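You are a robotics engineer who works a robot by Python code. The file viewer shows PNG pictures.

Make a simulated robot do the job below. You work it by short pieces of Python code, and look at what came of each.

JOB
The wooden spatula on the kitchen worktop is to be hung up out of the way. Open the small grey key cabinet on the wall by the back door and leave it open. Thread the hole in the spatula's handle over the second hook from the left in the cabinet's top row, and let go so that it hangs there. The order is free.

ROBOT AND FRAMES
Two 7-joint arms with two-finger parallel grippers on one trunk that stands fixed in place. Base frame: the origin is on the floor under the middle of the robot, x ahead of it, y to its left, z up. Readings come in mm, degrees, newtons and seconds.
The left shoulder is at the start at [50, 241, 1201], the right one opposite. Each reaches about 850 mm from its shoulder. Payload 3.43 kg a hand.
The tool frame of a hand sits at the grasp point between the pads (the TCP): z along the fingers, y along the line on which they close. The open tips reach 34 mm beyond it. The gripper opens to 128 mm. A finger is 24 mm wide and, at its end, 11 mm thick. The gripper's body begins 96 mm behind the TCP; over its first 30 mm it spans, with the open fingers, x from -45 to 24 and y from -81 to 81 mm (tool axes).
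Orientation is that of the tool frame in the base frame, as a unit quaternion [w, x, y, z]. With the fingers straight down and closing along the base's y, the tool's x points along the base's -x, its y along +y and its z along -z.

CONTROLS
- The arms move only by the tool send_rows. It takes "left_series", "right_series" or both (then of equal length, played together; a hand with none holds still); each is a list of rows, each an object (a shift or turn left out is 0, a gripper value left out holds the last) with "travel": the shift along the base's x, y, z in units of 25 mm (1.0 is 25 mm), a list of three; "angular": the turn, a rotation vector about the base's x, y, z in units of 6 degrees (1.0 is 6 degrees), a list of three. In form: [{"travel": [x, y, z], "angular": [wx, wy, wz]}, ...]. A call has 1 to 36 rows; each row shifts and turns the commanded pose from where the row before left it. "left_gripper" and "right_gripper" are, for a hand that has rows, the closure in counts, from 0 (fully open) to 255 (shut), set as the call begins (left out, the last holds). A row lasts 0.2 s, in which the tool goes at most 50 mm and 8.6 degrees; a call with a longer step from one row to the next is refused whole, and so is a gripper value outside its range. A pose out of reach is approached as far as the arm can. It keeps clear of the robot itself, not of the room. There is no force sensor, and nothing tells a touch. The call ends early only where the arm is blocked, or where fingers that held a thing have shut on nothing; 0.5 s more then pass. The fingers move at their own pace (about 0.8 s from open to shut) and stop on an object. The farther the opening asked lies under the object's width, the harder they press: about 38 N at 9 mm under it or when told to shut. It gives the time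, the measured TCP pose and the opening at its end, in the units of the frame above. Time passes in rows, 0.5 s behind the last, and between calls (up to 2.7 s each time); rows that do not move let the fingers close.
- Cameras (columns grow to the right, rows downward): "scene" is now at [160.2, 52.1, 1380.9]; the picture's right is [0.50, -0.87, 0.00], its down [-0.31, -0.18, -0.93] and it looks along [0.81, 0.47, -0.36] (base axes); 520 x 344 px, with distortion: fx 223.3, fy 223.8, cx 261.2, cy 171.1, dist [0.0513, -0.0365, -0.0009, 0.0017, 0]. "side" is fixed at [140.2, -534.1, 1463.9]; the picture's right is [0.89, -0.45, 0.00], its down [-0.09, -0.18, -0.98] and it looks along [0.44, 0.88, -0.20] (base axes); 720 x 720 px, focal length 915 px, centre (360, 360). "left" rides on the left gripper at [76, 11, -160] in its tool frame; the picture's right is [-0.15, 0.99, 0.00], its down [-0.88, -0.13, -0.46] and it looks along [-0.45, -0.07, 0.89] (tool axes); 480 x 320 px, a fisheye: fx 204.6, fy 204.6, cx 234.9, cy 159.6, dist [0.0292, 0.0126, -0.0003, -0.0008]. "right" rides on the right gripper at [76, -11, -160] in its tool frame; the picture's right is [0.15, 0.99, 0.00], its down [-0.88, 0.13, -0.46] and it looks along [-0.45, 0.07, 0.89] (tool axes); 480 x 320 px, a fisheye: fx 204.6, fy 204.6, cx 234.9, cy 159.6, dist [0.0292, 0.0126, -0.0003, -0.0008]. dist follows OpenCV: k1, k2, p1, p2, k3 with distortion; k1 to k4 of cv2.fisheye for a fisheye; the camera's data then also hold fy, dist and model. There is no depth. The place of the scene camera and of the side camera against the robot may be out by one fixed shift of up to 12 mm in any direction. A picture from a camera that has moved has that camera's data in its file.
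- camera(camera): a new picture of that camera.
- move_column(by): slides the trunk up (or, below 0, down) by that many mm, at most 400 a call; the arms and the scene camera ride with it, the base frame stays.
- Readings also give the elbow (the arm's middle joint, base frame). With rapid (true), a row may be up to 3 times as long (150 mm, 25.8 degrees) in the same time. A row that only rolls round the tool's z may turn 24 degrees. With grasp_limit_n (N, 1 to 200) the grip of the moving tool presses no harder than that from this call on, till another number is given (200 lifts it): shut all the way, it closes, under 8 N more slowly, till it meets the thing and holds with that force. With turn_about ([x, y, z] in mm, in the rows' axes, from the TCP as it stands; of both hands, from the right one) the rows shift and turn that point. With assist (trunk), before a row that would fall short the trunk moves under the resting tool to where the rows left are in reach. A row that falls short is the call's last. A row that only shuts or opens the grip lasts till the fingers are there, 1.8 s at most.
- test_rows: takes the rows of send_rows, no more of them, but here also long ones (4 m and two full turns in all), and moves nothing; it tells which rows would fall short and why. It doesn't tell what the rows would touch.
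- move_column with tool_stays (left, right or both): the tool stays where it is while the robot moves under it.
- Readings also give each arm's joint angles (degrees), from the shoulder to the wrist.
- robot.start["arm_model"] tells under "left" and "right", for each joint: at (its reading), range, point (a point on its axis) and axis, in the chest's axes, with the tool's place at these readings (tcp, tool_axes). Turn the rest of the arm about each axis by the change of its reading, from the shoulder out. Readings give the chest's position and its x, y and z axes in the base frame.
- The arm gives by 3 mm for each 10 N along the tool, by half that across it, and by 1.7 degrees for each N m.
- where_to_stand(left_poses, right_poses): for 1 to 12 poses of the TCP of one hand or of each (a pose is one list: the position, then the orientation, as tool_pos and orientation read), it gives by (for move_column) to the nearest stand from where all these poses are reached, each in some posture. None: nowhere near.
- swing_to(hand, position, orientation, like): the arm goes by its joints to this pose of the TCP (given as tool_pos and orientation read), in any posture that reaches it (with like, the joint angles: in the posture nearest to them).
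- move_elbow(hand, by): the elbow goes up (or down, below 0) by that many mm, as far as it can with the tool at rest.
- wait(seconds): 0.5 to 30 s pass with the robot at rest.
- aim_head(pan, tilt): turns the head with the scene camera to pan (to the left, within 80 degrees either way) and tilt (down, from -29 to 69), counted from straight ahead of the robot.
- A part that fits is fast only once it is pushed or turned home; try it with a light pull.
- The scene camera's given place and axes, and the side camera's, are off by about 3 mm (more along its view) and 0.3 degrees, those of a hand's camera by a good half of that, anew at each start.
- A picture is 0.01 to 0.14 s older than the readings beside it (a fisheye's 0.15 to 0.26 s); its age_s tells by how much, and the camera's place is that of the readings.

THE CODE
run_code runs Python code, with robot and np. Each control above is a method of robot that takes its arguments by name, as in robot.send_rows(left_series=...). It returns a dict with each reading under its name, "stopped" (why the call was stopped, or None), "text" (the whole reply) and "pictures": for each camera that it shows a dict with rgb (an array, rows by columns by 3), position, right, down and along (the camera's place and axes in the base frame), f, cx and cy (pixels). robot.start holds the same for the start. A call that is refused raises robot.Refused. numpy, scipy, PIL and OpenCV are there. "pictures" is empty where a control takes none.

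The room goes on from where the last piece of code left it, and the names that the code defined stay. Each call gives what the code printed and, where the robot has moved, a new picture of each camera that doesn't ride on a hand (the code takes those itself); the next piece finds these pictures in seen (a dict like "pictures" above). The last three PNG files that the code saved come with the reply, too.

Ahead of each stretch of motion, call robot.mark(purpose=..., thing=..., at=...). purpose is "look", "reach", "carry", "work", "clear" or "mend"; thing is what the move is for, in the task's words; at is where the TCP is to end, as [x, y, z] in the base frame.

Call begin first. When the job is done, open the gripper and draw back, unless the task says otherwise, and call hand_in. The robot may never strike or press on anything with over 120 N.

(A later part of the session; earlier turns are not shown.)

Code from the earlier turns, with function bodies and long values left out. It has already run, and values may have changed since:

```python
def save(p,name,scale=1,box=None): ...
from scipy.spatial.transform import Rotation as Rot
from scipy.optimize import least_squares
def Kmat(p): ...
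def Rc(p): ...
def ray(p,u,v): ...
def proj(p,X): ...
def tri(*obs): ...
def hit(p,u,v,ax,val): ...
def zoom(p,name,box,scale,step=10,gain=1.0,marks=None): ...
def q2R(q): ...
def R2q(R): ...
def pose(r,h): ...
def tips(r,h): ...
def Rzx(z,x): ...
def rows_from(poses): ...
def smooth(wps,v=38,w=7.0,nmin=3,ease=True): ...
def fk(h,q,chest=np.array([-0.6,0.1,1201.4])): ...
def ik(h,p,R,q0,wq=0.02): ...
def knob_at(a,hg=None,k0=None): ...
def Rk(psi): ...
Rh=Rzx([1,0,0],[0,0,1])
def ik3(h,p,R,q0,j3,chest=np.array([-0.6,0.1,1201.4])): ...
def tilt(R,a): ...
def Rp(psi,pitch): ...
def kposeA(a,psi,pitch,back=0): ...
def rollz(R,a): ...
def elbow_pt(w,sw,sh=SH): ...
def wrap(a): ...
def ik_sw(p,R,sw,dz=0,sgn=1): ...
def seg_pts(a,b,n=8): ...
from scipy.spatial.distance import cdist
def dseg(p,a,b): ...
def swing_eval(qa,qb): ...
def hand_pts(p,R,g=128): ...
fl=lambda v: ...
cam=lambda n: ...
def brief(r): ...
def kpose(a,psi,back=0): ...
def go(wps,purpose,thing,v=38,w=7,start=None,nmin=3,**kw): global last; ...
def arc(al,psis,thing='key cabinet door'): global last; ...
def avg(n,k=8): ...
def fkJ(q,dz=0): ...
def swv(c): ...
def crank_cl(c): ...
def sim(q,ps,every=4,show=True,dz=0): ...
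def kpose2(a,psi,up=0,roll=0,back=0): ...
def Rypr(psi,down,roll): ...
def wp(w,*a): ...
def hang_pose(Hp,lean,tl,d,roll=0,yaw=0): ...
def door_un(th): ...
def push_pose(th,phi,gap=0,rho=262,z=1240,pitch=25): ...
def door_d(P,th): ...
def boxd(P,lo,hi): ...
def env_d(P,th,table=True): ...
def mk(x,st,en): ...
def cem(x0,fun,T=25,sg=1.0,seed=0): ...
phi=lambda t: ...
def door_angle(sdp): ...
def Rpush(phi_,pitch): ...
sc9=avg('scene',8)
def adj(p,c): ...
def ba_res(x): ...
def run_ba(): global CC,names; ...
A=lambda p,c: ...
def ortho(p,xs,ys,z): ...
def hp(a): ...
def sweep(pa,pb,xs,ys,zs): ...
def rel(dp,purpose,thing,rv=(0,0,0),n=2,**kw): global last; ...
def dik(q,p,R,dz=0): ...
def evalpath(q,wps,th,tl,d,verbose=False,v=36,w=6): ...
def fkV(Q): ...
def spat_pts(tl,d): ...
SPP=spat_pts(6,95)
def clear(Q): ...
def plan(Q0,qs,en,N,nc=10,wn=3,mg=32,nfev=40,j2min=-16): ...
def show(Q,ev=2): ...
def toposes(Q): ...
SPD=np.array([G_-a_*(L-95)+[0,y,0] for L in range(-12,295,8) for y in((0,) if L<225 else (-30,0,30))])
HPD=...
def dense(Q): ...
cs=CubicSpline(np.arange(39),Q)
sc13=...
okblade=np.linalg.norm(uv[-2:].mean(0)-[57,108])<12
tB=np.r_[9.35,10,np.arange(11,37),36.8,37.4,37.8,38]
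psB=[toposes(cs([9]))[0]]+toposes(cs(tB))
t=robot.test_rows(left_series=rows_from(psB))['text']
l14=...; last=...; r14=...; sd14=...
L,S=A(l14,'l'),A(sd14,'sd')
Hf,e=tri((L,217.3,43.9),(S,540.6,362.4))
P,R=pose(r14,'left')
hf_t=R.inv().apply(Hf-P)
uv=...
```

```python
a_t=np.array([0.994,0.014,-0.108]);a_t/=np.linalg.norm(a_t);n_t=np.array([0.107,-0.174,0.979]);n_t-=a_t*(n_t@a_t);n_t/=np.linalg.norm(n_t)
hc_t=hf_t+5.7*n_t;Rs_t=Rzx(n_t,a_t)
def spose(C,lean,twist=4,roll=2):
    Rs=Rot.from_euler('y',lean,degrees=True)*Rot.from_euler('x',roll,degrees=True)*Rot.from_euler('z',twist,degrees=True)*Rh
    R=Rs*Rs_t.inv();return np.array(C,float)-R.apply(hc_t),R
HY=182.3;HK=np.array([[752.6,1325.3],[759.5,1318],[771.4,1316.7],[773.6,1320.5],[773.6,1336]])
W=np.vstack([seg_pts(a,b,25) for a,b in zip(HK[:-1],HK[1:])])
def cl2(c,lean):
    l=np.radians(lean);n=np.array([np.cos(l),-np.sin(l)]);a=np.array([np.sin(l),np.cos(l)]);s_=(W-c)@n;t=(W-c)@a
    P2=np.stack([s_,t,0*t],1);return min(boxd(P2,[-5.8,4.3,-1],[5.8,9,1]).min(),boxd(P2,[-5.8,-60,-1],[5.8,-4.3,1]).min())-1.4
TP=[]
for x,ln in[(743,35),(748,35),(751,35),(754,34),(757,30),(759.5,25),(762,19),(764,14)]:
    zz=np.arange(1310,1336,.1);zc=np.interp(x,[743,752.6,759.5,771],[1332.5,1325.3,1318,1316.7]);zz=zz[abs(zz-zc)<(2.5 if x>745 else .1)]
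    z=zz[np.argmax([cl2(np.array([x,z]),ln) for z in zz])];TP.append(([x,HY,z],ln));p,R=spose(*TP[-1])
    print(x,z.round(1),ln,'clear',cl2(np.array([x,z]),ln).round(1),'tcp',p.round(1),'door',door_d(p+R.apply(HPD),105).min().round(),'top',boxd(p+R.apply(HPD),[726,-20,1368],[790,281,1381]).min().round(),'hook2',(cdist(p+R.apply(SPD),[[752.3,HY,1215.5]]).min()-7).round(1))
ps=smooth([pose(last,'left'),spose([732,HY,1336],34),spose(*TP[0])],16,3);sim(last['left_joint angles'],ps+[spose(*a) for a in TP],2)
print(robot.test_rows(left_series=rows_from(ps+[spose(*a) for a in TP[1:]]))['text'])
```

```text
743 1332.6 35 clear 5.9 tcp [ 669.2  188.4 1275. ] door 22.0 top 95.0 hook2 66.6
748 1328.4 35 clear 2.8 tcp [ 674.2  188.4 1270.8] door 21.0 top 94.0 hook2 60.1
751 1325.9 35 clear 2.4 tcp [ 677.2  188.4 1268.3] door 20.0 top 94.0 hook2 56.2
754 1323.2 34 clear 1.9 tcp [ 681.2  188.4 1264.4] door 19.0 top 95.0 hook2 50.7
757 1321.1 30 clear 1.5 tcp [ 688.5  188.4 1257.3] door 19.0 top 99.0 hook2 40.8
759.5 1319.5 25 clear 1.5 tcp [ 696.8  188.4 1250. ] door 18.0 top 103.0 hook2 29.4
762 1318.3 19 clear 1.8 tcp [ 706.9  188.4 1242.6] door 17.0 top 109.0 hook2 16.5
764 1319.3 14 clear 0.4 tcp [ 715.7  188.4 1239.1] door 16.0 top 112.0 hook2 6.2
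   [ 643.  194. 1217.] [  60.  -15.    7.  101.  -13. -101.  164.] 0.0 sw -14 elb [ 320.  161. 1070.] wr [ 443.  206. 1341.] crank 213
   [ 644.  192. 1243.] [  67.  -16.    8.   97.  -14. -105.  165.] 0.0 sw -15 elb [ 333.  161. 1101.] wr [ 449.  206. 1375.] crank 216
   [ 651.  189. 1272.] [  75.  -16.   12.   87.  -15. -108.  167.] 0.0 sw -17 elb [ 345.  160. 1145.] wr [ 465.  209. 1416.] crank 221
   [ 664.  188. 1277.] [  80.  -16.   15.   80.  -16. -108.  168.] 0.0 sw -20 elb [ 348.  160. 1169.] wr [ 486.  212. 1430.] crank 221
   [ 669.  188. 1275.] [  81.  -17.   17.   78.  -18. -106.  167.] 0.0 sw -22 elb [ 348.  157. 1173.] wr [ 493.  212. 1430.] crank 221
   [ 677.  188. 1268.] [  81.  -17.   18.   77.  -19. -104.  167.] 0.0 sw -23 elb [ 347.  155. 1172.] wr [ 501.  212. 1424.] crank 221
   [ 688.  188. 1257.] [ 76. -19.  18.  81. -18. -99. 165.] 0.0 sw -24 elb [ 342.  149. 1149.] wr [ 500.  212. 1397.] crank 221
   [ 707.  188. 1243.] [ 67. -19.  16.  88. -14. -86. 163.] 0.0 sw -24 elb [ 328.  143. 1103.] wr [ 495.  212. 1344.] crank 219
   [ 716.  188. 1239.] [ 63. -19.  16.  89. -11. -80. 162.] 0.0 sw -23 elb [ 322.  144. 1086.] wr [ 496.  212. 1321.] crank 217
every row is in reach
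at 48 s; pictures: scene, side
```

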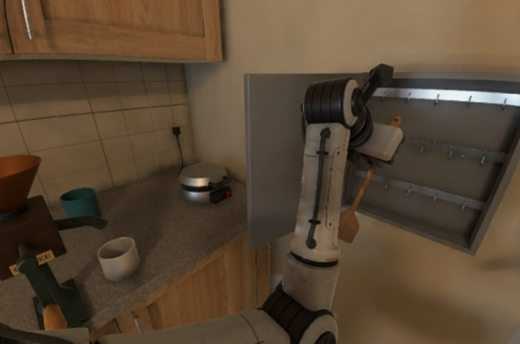

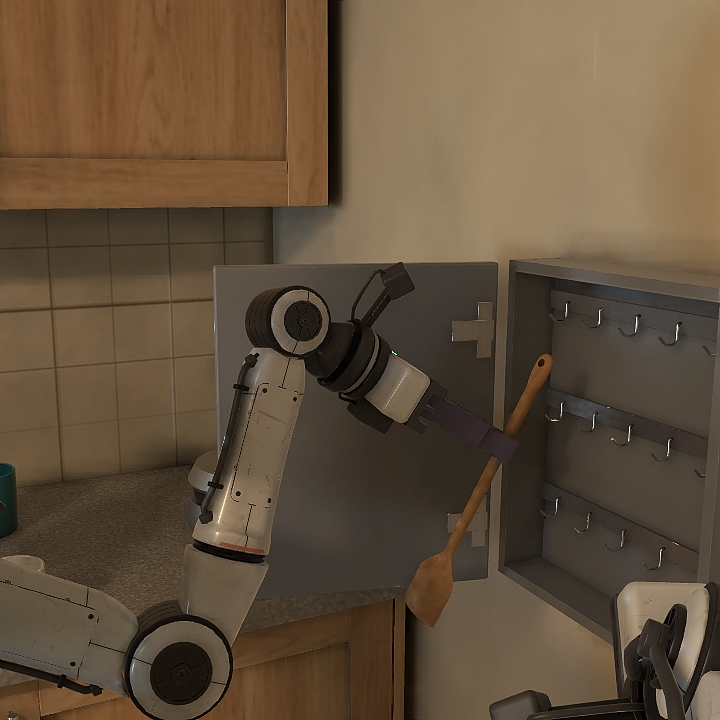

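```python
tg=spose([743,HY,1332.2],35)
ps=smooth([psB[-1],spose([730,HY,1335],34),tg],16,3)
robot.mark(purpose='carry',thing="hole in the spatula's handle to the second hook of the top row",at=fl(tg[0]))
last=robot.send_rows(left_series=rows_from(ps+[ps[-1]]));brief(last);cmd=tg;print(tg[0].round(1),np.round(R2q(tg[1]),3))
def look(tag=''):
    global lq,sq
    lq=avg('left',8);sq=avg('side',8);P,R=pose(last,'left')
    print('hole centre by pose',(P+R.apply(hc_t)).round(1),'front',(P+R.apply(hf_t)).round(1),'front px side',proj(A(sq,'sd'),P+R.apply(hf_t)).round(1),'tip px left',proj(A(lq,'l'),[752.6,HY,1325.3]).round(1),'axis',R.apply(n_t).round(3))
    zoom(lq,'a.png',(197,16,239,64),20,2,1.5);zoom(sq,'b.png',(555,298,611,350),18,2,2.0);zoom(lq,'c.png',(130,0,350,90),7,10,1.5)
look()
```

```text
stopped None t 49.8 pos [ 668.7  189.  1274.7] q [0.044, 0.909, -0.038, 0.414] z [ 0.749 -0.111 -0.654] gap 10.8 j [80.1, -14.3, 13.7, 78.3, -13.5, -107.1, 169.6] elb [350.4, 171.5, 1166.7] chest [-1.1, -0.5, 1200.2]
[ 669.2  188.4 1274.6] [ 0.04   0.91  -0.036  0.411]
hole centre by pose [ 742.2  182.7 1332.7] front [ 737.5  182.4 1335.9] front px side [571.1 311.3] tip px left [217.5  43.7] axis [ 0.822  0.06  -0.566]
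at 50 s; pictures: scene, side, a.png, b.png, c.png
```

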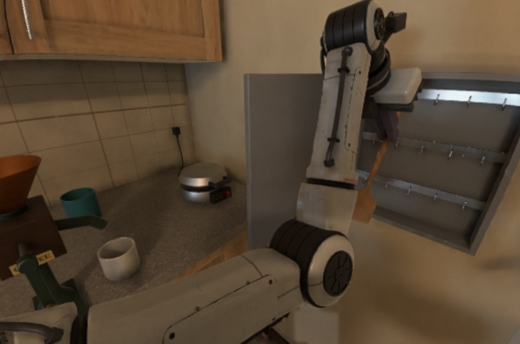

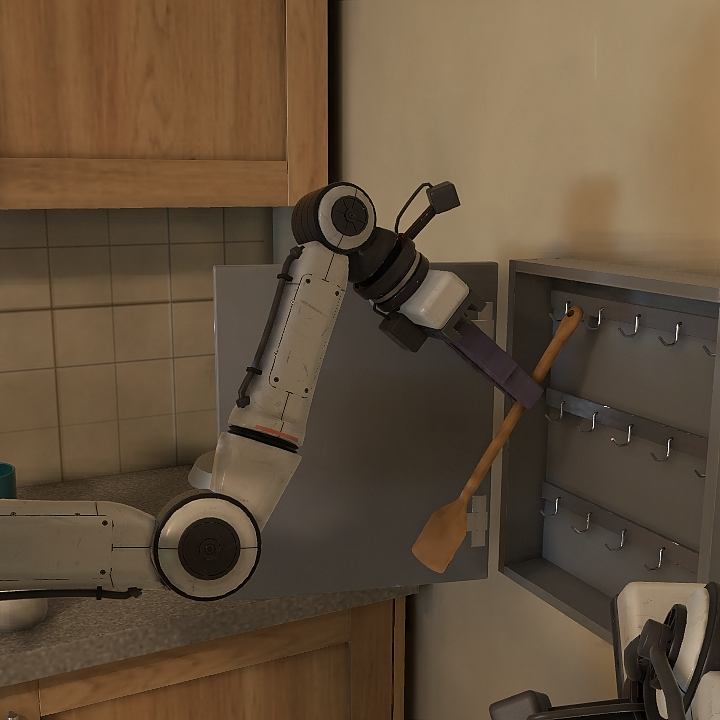

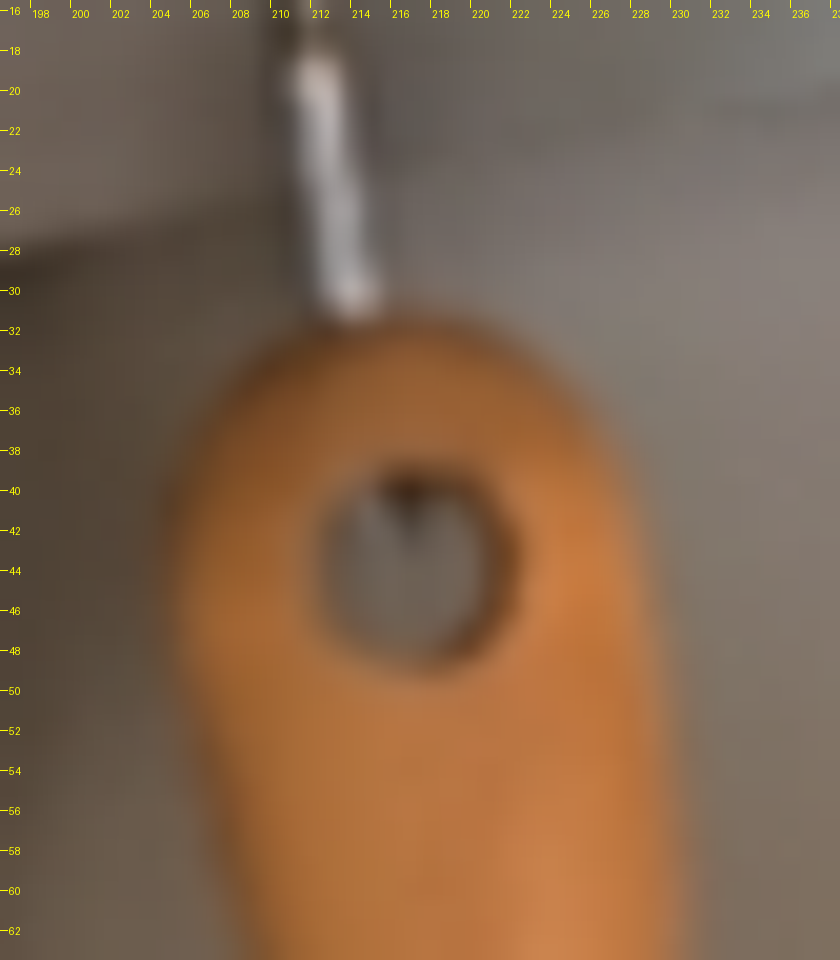

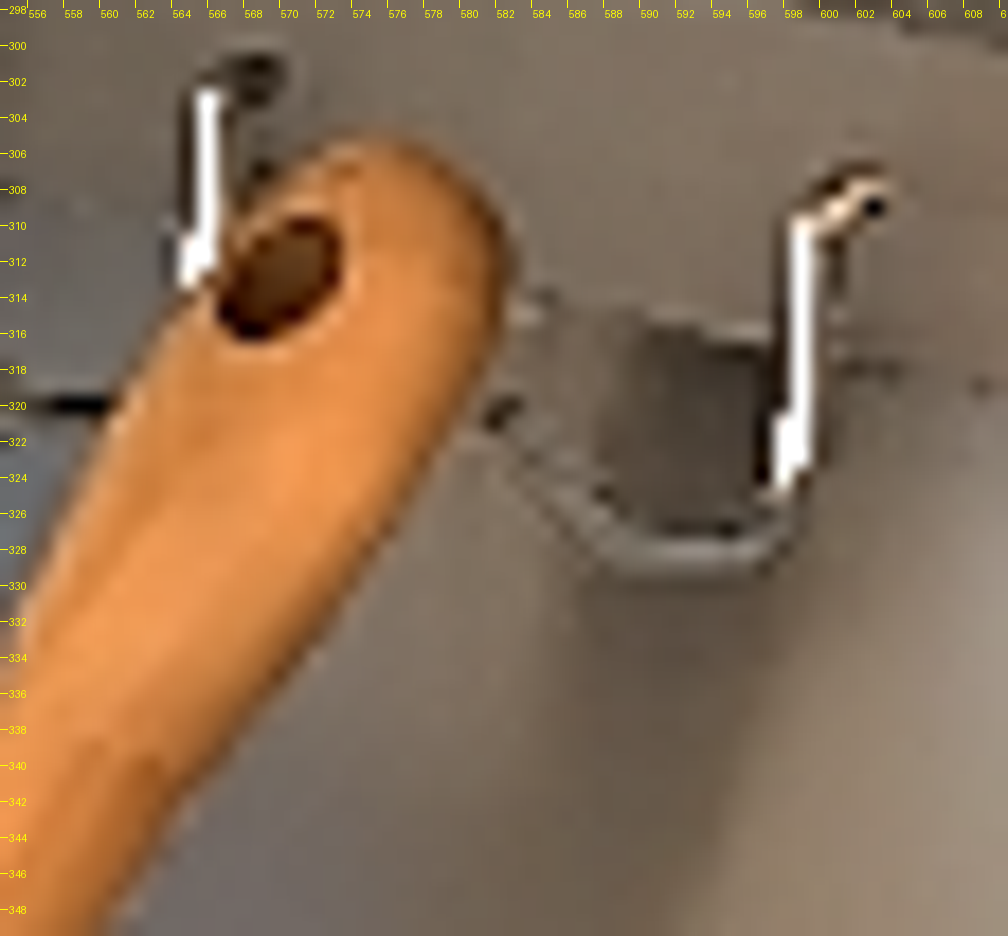

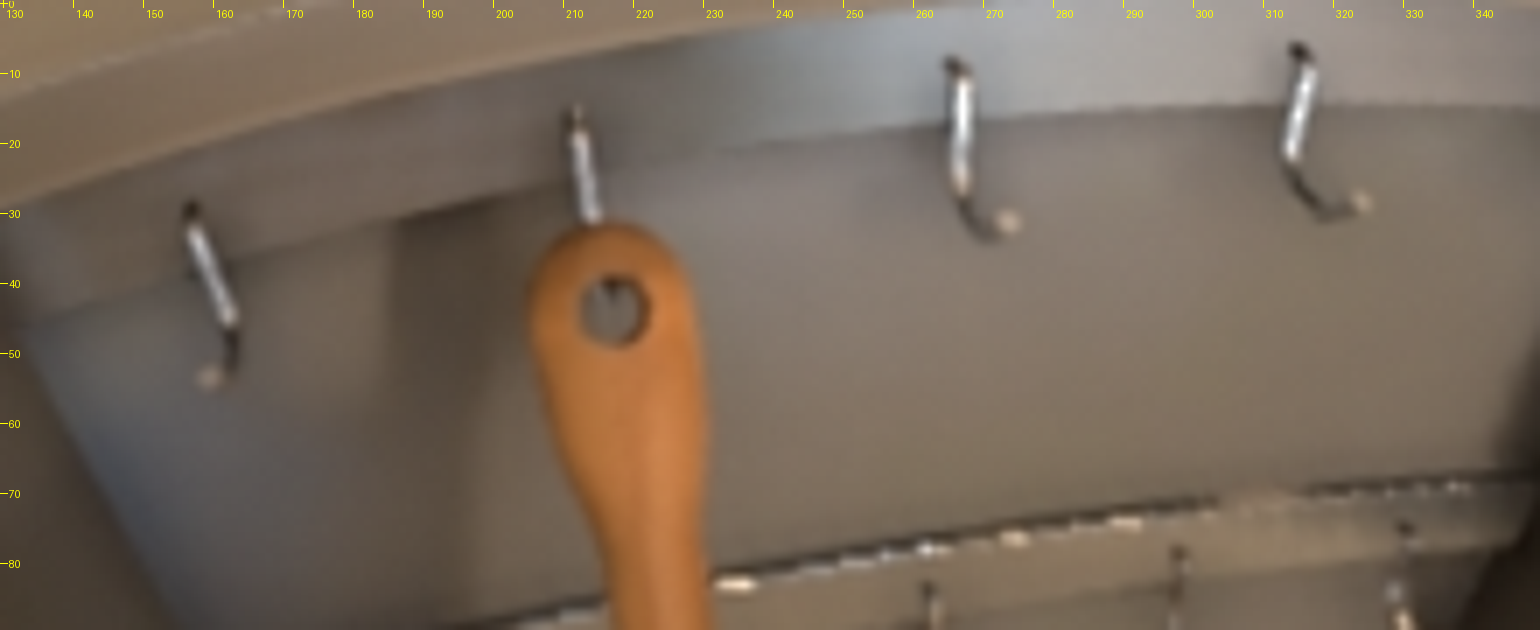

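```python
def hk(i,row=0): return np.array([752.6,HY+52.5*(2-i),1325.3-109.8*row])
def rt(i,row=0): return np.array([777.3,HY+52.5*(2-i),1336.6-109.8*row])
def locate(obsL,holeS,holeL=(217.3,43.9)):
    L=A(lq,'l');S=A(sq,'sd');P,R=pose(last,'left');d0=np.linalg.norm(P+R.apply(hf_t)-L['position'])
    def hole(x):
        o,d=ray(adj(L,x[:6]),*holeL);return o+d*(d0+x[6])
    def f(x):
        La=adj(L,x[:6]);return np.r_[np.concatenate([(proj(La,X)-uv)/.4 for X,uv in obsL]),(proj(S,hole(x))-holeS)/.4,x[:3]/2,x[3:6]/.5,x[6]/.7]
    o=least_squares(f,np.zeros(7));C=hole(o.x)+5.7*R.apply(n_t);print('fit',o.x.round(2),'rms',np.sqrt(np.mean(o.fun**2)).round(2),'hole centre',C.round(2),'tip px',proj(adj(L,o.x[:6]),hk(2)).round(1));return C
C=locate([(hk(1),(159.4,53.4)),(hk(3),(273.6,31.1)),(hk(4),(324,28.2)),(rt(1),(156.8,29.3)),(rt(3),(265.5,8.7)),(rt(4),(315,6.7))],(569.9,312.9))
for i,a,b in[(1,(159.4,53.4),(549.7,313.7)),(2,(216.9,39.8),(582.5,320.8)),(3,(273.6,31.1),(618.5,328.3))]: print(i,tri((A(lq,'l'),*a),(A(sq,'sd'),*b)))
print('front',tri((A(lq,'l'),217.3,43.9),(A(sq,'sd'),569.9,312.9)))
```

```text
fit [ 0.85  2.84 -1.83 -0.59  0.12  0.08  1.95] rms 1.44 hole centre [ 739.27  183.17 1330.65] tip px [216.2  39.9]
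1 (array([ 754. ,  234.5, 1326.8]), [1.8, 1.8])
2 (array([ 754.2,  182.6, 1326.5]), [1.7, 1.7])
3 (array([ 754.8,  131.2, 1326.6]), [1.7, 1.7])
front (array([ 737.6,  183.5, 1334.8]), [0.8, 0.8])
at 50 s; pictures: none, as the robot has not moved
```

```python
Ccmd=np.array([743,HY,1332.2]);lean_cmd=35
def thread(Cest,targets,thing="hole in the spatula's handle over the second hook of the top row",**kw):
    global last,cmd,Ccmd
    off=Ccmd-np.array(Cest);ps=[cmd]+[spose(np.array(t[0])+off,*t[1:]) for t in targets]
    robot.mark(purpose='work',thing=thing,at=fl(ps[-1][0]))
    last=robot.send_rows(left_series=rows_from(ps),**kw);brief(last);cmd=ps[-1];Ccmd=np.array(targets[-1][0])+off;print('cmd centre',Ccmd.round(1),'off',off.round(1))
thread([739.9,183,1329.9],[([742.5,182.6,1330.8],35),([745.5,HY,1330],35),([747.3,HY,1328.9],35),([747.7,HY,1328.6],35)])
look()
```

```text
stopped None t 50.8 pos [ 676.7  189.  1272.3] q [0.041, 0.909, -0.039, 0.412] z [ 0.746 -0.107 -0.657] gap 10.8 j [80.6, -14.1, 13.8, 75.9, -13.5, -105.5, 169.8] elb [348.6, 167.1, 1168.6] chest [-1.3, -0.4, 1200.2]
cmd centre [ 750.8  181.6 1330.9] off [ 3.1 -0.7  2.3]
hole centre by pose [ 750.3  182.4 1330. ] front [ 745.7  182.  1333.2] front px side [577.6 313.5] tip px left [216.9  47. ] axis [ 0.82   0.064 -0.568]
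at 51 s; pictures: scene, side, a.png, b.png, c.png
```

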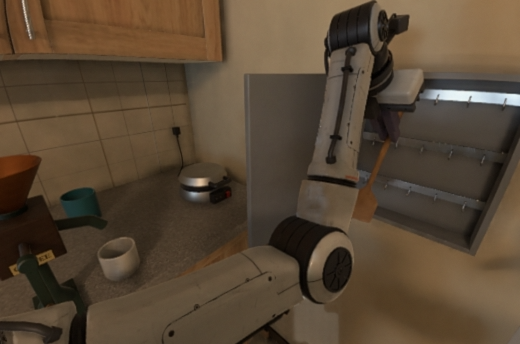

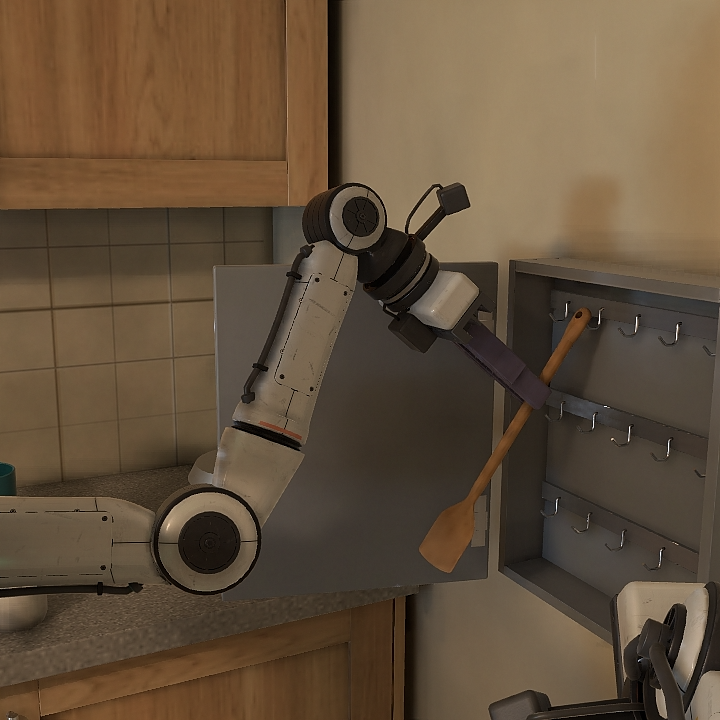

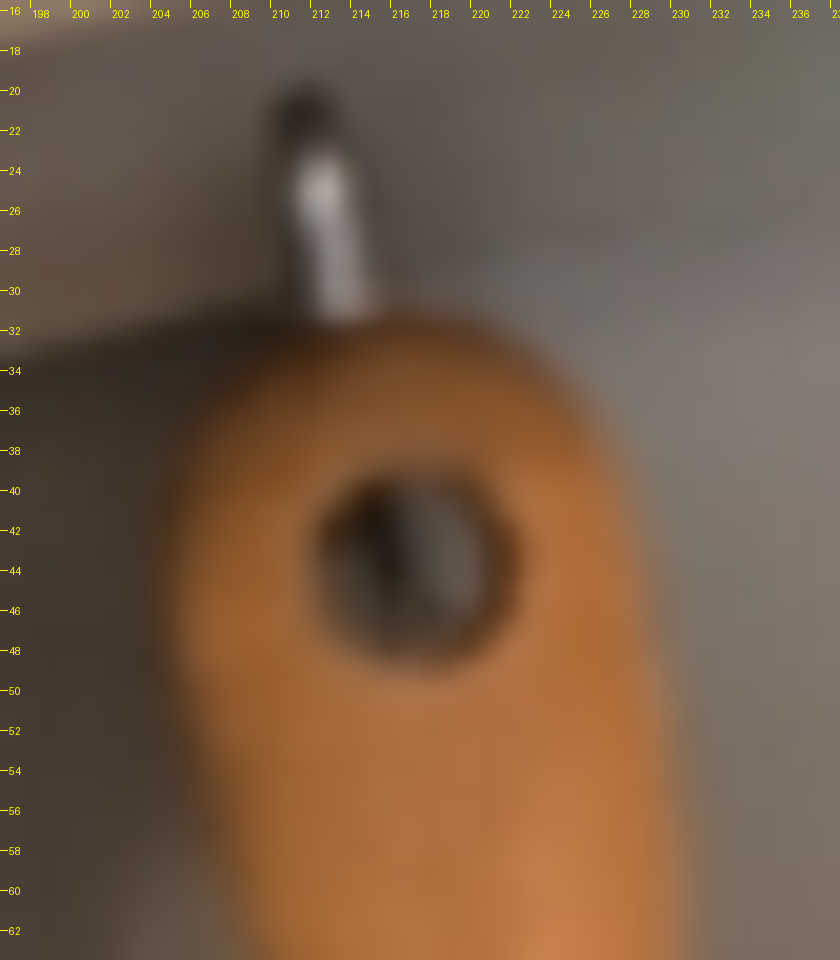

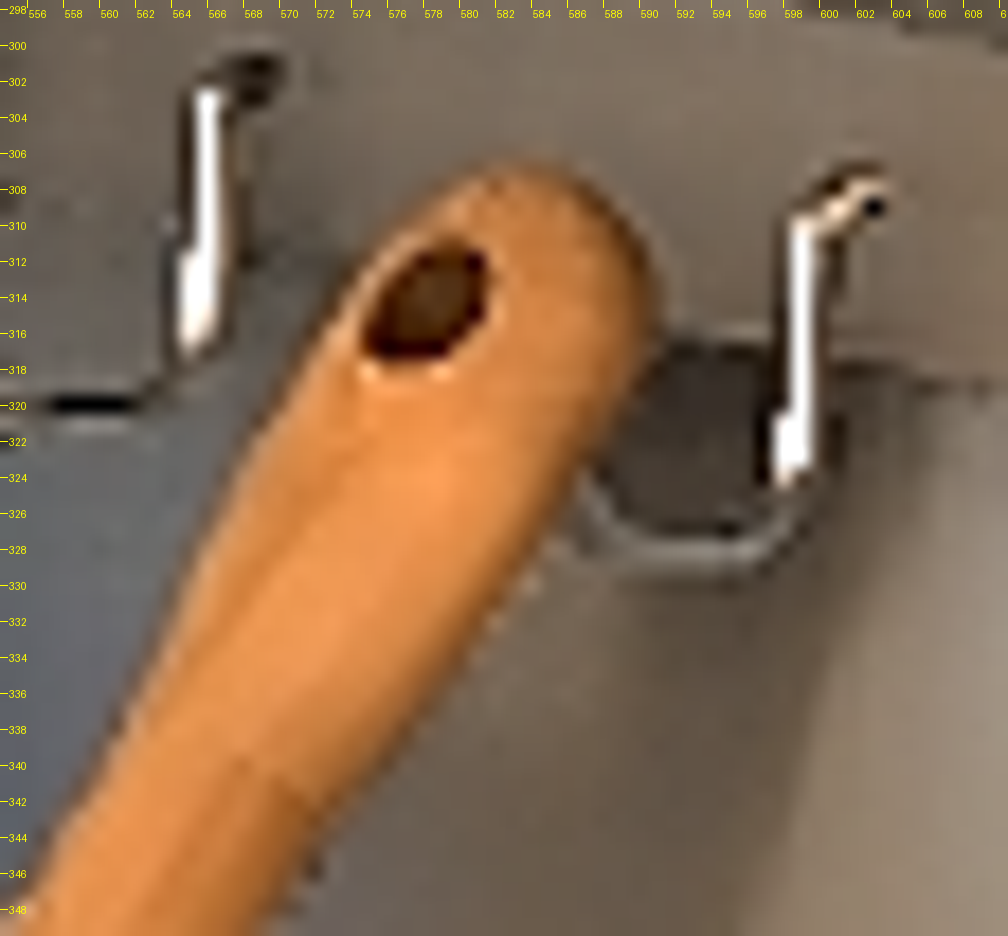

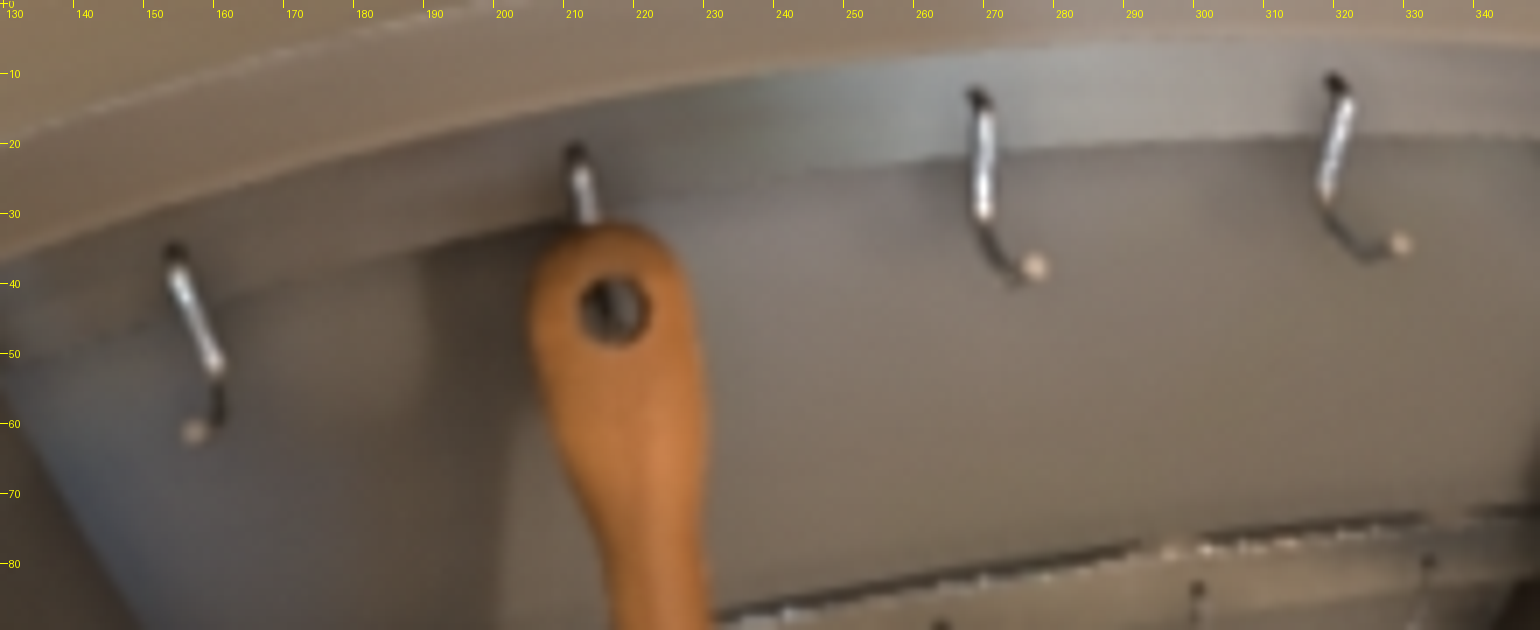

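```python
from scipy.ndimage import gaussian_filter, map_coordinates
def blob(p,uv,sign,rad=5,s1=1.1):
    g=np.asarray(p['rgb'],float).mean(2);d=sign*(gaussian_filter(g,s1)-gaussian_filter(g,s1*2.2))
    us=np.arange(-rad,rad+.01,.1);U,V=np.meshgrid(uv[0]+us,uv[1]+us);z=map_coordinates(d,[V,U],order=3);i=np.unravel_index(np.argmax(z),z.shape);return np.array([U[i],V[i]]).round(1)
def hole_side(p,uv):
    r=np.asarray(p['rgb'],float)[...,0];d=-(gaussian_filter(r,2)-gaussian_filter(r,3.5))
    us=np.arange(-3,3.01,.1);U,V=np.meshgrid(uv[0]+us,uv[1]+us);z=map_coordinates(d,[V,U],order=3);i=np.unravel_index(np.argmax(z),z.shape);return np.array([U[i],V[i]]).round(1)
print([blob(lq,uv,1,2) for uv in[(157.2,61.3),(277.4,37.6),(329.7,34.4)]])
look()
t=[blob(lq,uv,1,3) for uv in[(157.2,61.3),(277.4,37.6),(329.7,34.4)]];ro=[blob(lq,uv,-1,2) for uv in[(154.5,35.2),(211.6,21),(269,13),(320,11)]];print(t,ro)
C=locate([(hk(1),t[0]),(hk(3),t[1]),(hk(4),t[2])]+[(rt(i+1),ro[i]) for i in range(4)],(578.2,314.2))
```

```text
[array([157.3,  61.2]), array([277.5,  37.6]), array([329.8,  34.3])]
hole centre by pose [ 750.3  182.4 1330. ] front [ 745.7  182.  1333.2] front px side [577.6 313.5] tip px left [216.9  47. ] axis [ 0.82   0.064 -0.568]
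[array([157.3,  61.2]), array([277.5,  37.6]), array([329.8,  34.3])] [array([154.5,  35.6]), array([211.5,  21.5]), array([269.3,  13.8]), array([320.3,  11.8])]
fit [-0.57  1.26  0.32  0.32  0.16 -0.09  1.03] rms 0.65 hole centre [ 750.84  182.59 1329.52] tip px [217.3  46.7]
at 51 s; pictures: a.png, b.png, c.png
```

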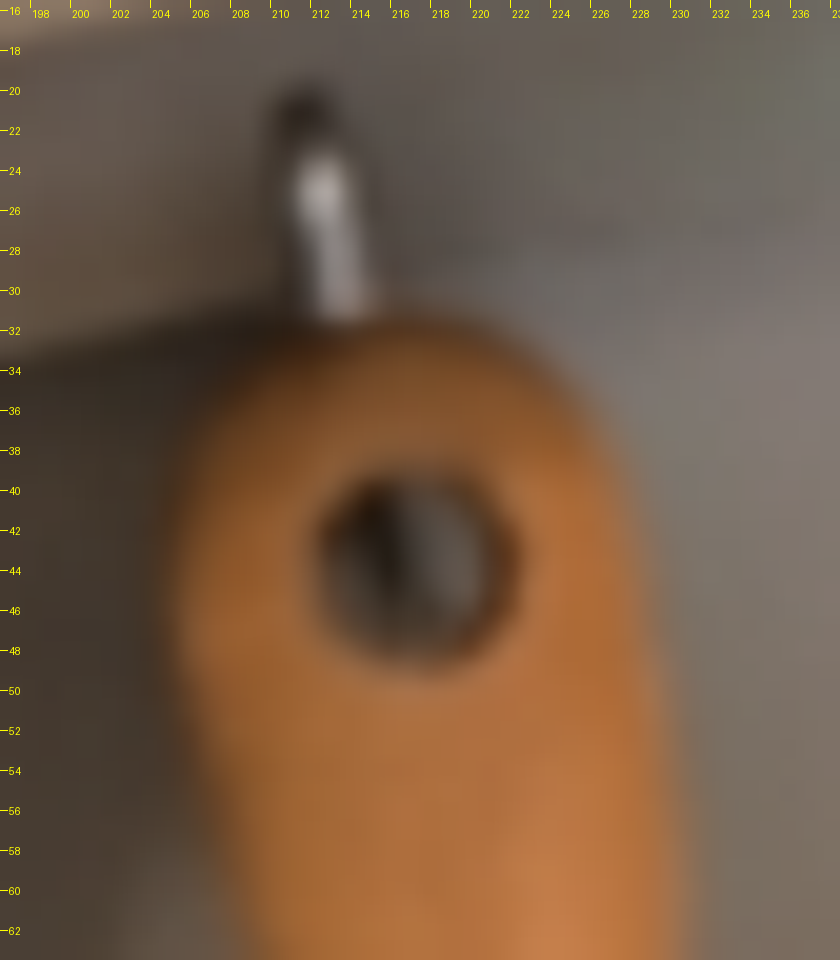

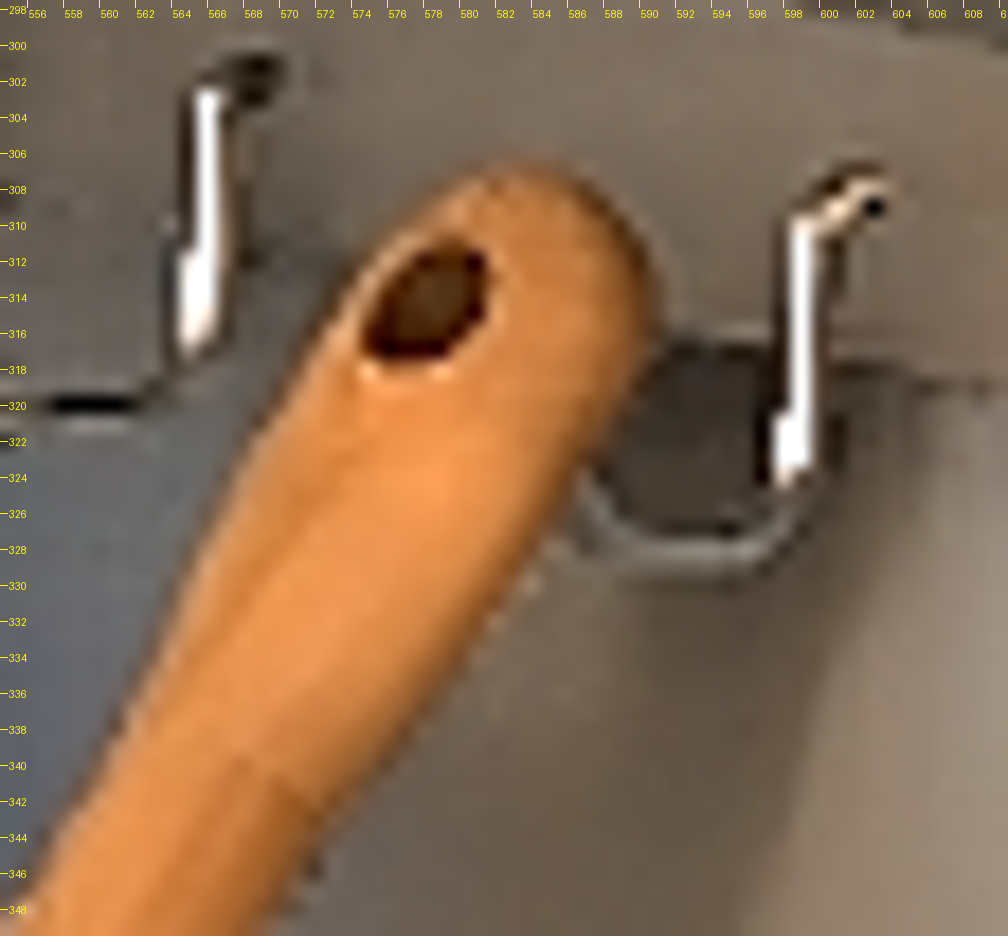

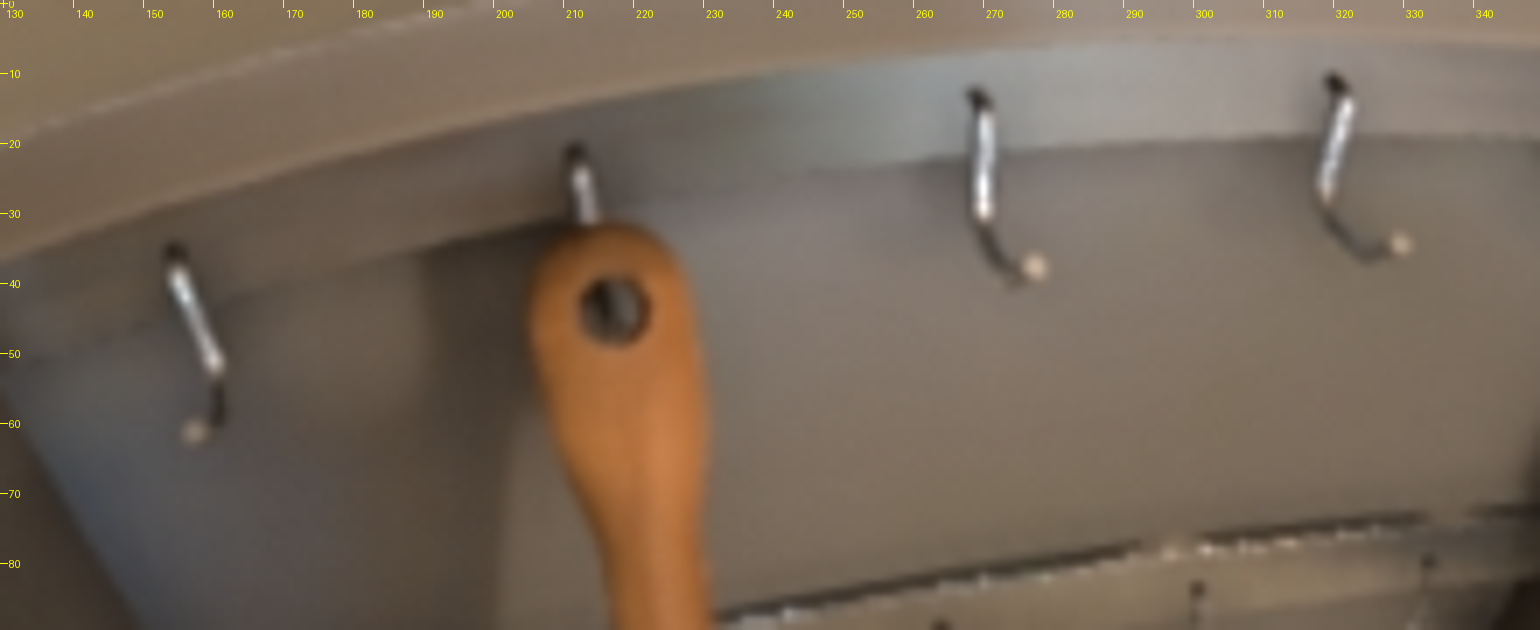

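```python
thread(C,[([750.5,HY,1327.2],35),([751.7,HY,1325.2],35),([753.2,HY,1323.8],34.3),([753.8,HY,1323.2],34)])
def auto():
    look();L=A(lq,'l');P,R=pose(last,'left')
    ob=[(hk(i),blob(lq,proj(L,hk(i)),1,4)) for i in(1,3,4)]+[(rt(i),blob(lq,proj(L,rt(i)),-1,3.5)) for i in(1,3,4)]
    hs=hole_side(sq,proj(A(sq,'sd'),P+R.apply(hf_t)));print([o[1] for o in ob],hs,'hole left',hole_side(lq,(217.3,43.9)))
    return locate(ob,hs)
C=auto()
```

```text
stopped None t 51.9 pos [ 681.8  188.4 1264.1] q [0.041, 0.905, -0.038, 0.421] z [ 0.759 -0.106 -0.642] gap 10.8 j [78.7, -14.5, 13.7, 77.3, -13.4, -103.8, 169.4] elb [349.6, 166.4, 1158.6] chest [-1.2, -0.6, 1200.2]
cmd centre [ 753.8  181.3 1324.6] off [-0.  -1.   1.4]
hole centre by pose [ 754.3  182.1 1323.3] front [ 749.6  181.7 1326.4] front px side [580.6 320.1] tip px left [213.6  45. ] axis [ 0.831  0.065 -0.552]
[array([154.5,  57.7]), array([279.8,  33. ]), array([334. ,  30.7]), array([151. ,  32.3]), array([270.8,   9.7]), array([323.9,   7.7])] [580.9 321.8] hole left [218.6  45.9]
fit [-2.29  1.45  2.61  0.2  -0.09 -0.15  0.2 ] rms 0.94 hole centre [ 755.61  182.54 1321.85] tip px [216.8  42.5]
at 52 s; pictures: scene, side, a.png, b.png, c.png
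```

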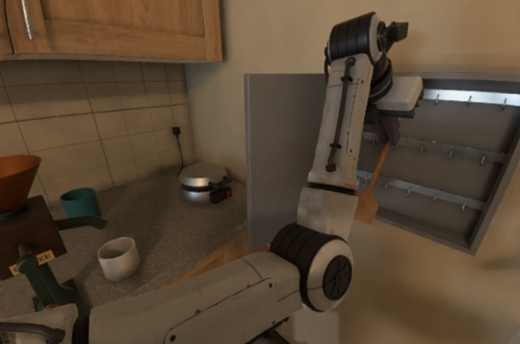

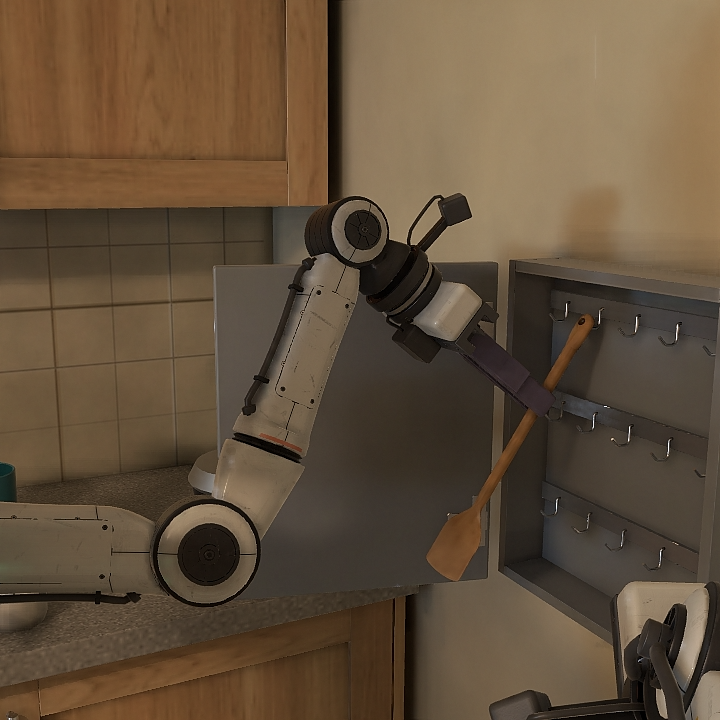

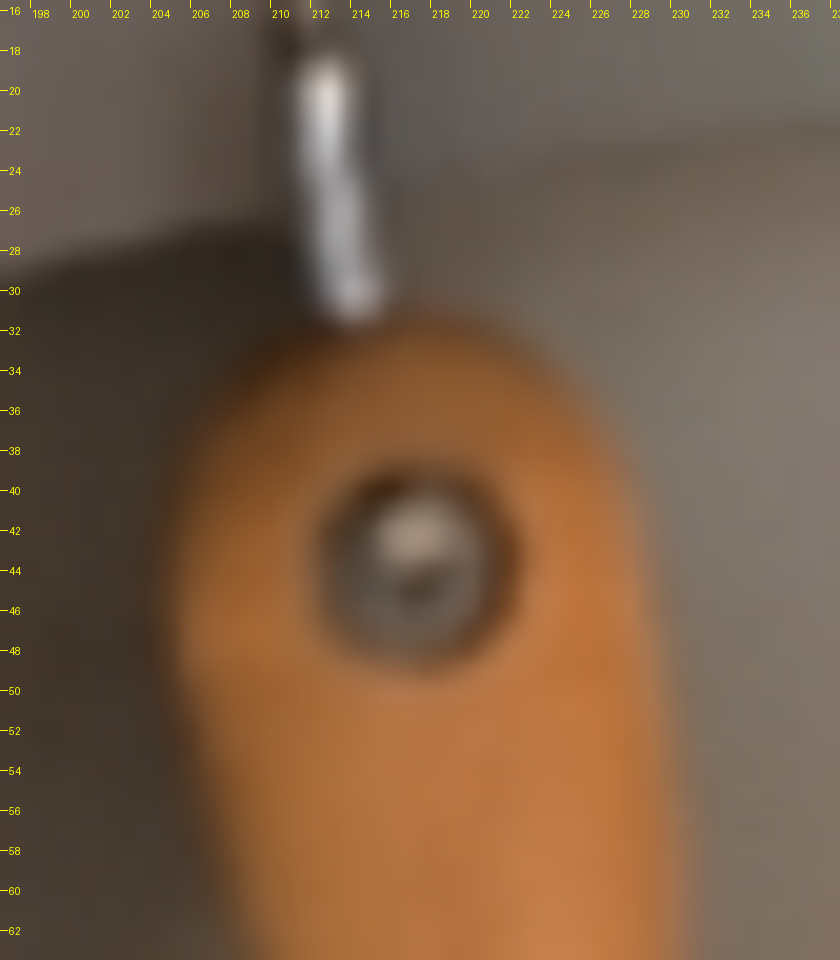

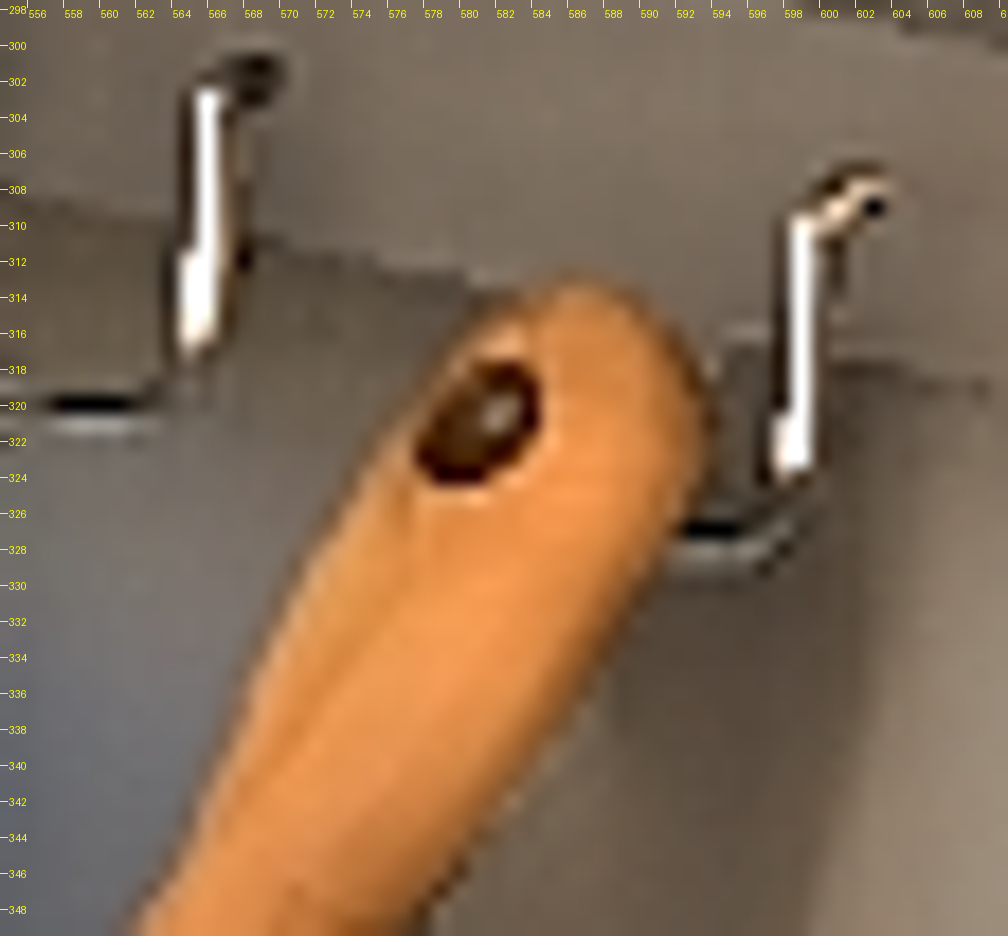

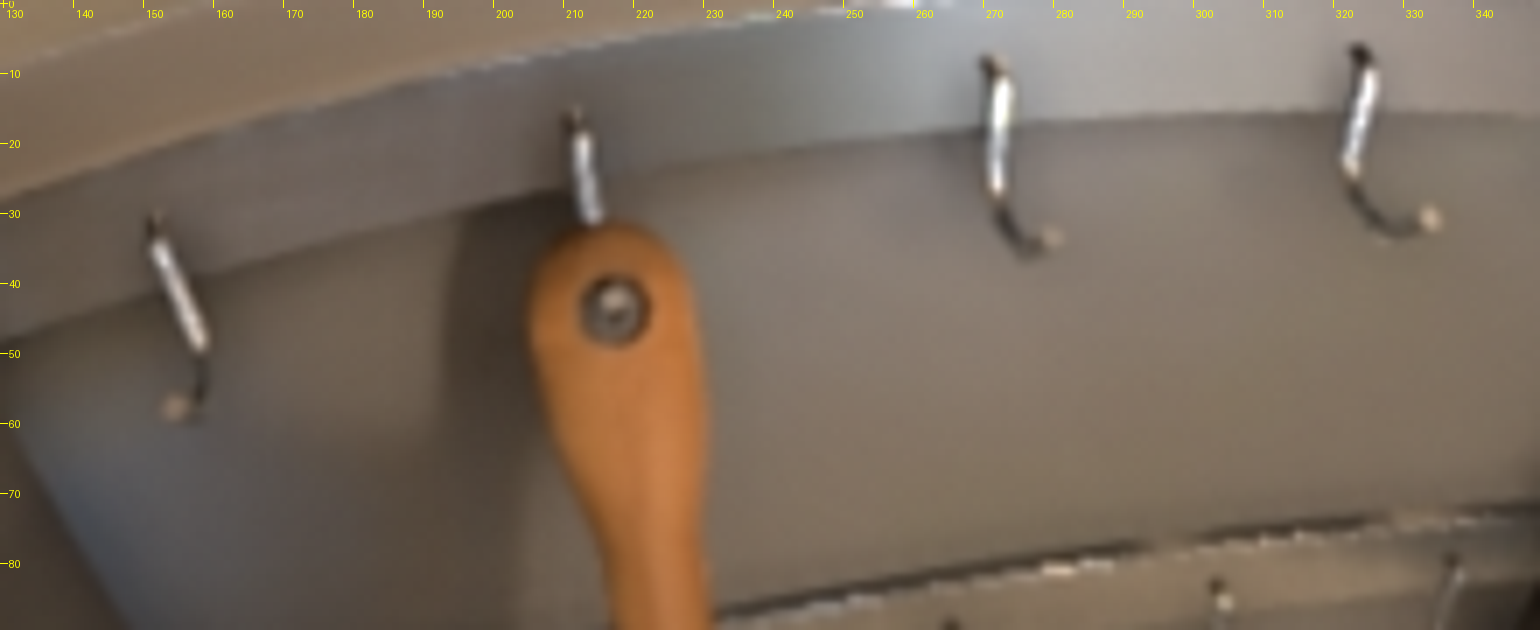

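```python
thread([755.2,182.5,1322.4],[([756,HY,1321.9],32.5),([757,HY,1321.2],30),([758.3,HY,1320.3],27.3),([759.5,HY,1319.5],24.6),([760.5,HY,1319],22.3),([761,HY,1318.7],21)])
C=auto()
```

```text
stopped None t 53.5 pos [ 702.2  187.8 1246.5] q [0.035, 0.852, -0.044, 0.521] z [ 0.884 -0.105 -0.455] gap 10.8 j [67.3, -15.4, 11.9, 87.1, -10.0, -89.6, 167.0] elb [335.4, 164.5, 1102.9] chest [-0.6, -1.0, 1201.5]
cmd centre [ 759.6  181.1 1320.9] off [-1.4 -1.2  2.2]
hole centre by pose [ 759.5  181.1 1320.4] front [ 754.2  180.7 1322.4] front px side [584.6 323.8] tip px left [214.8  39.9] axis [ 0.934  0.065 -0.351]
[array([151.3,  56.6]), array([277.3,  31.5]), array([333.4,  28. ]), array([153.7,  35.9]), array([271.5,  11.3]), array([324.5,   9.7])] [584.8 325.2] hole left [215.1  45.2]
fit [ 4.01  1.62 -1.97  0.36 -0.99 -0.81  2.5 ] rms 2.51 hole centre [ 758.91  181.23 1319.9 ] tip px [214.9  40.8]
at 53 s; pictures: scene, side, a.png, b.png, c.png
```

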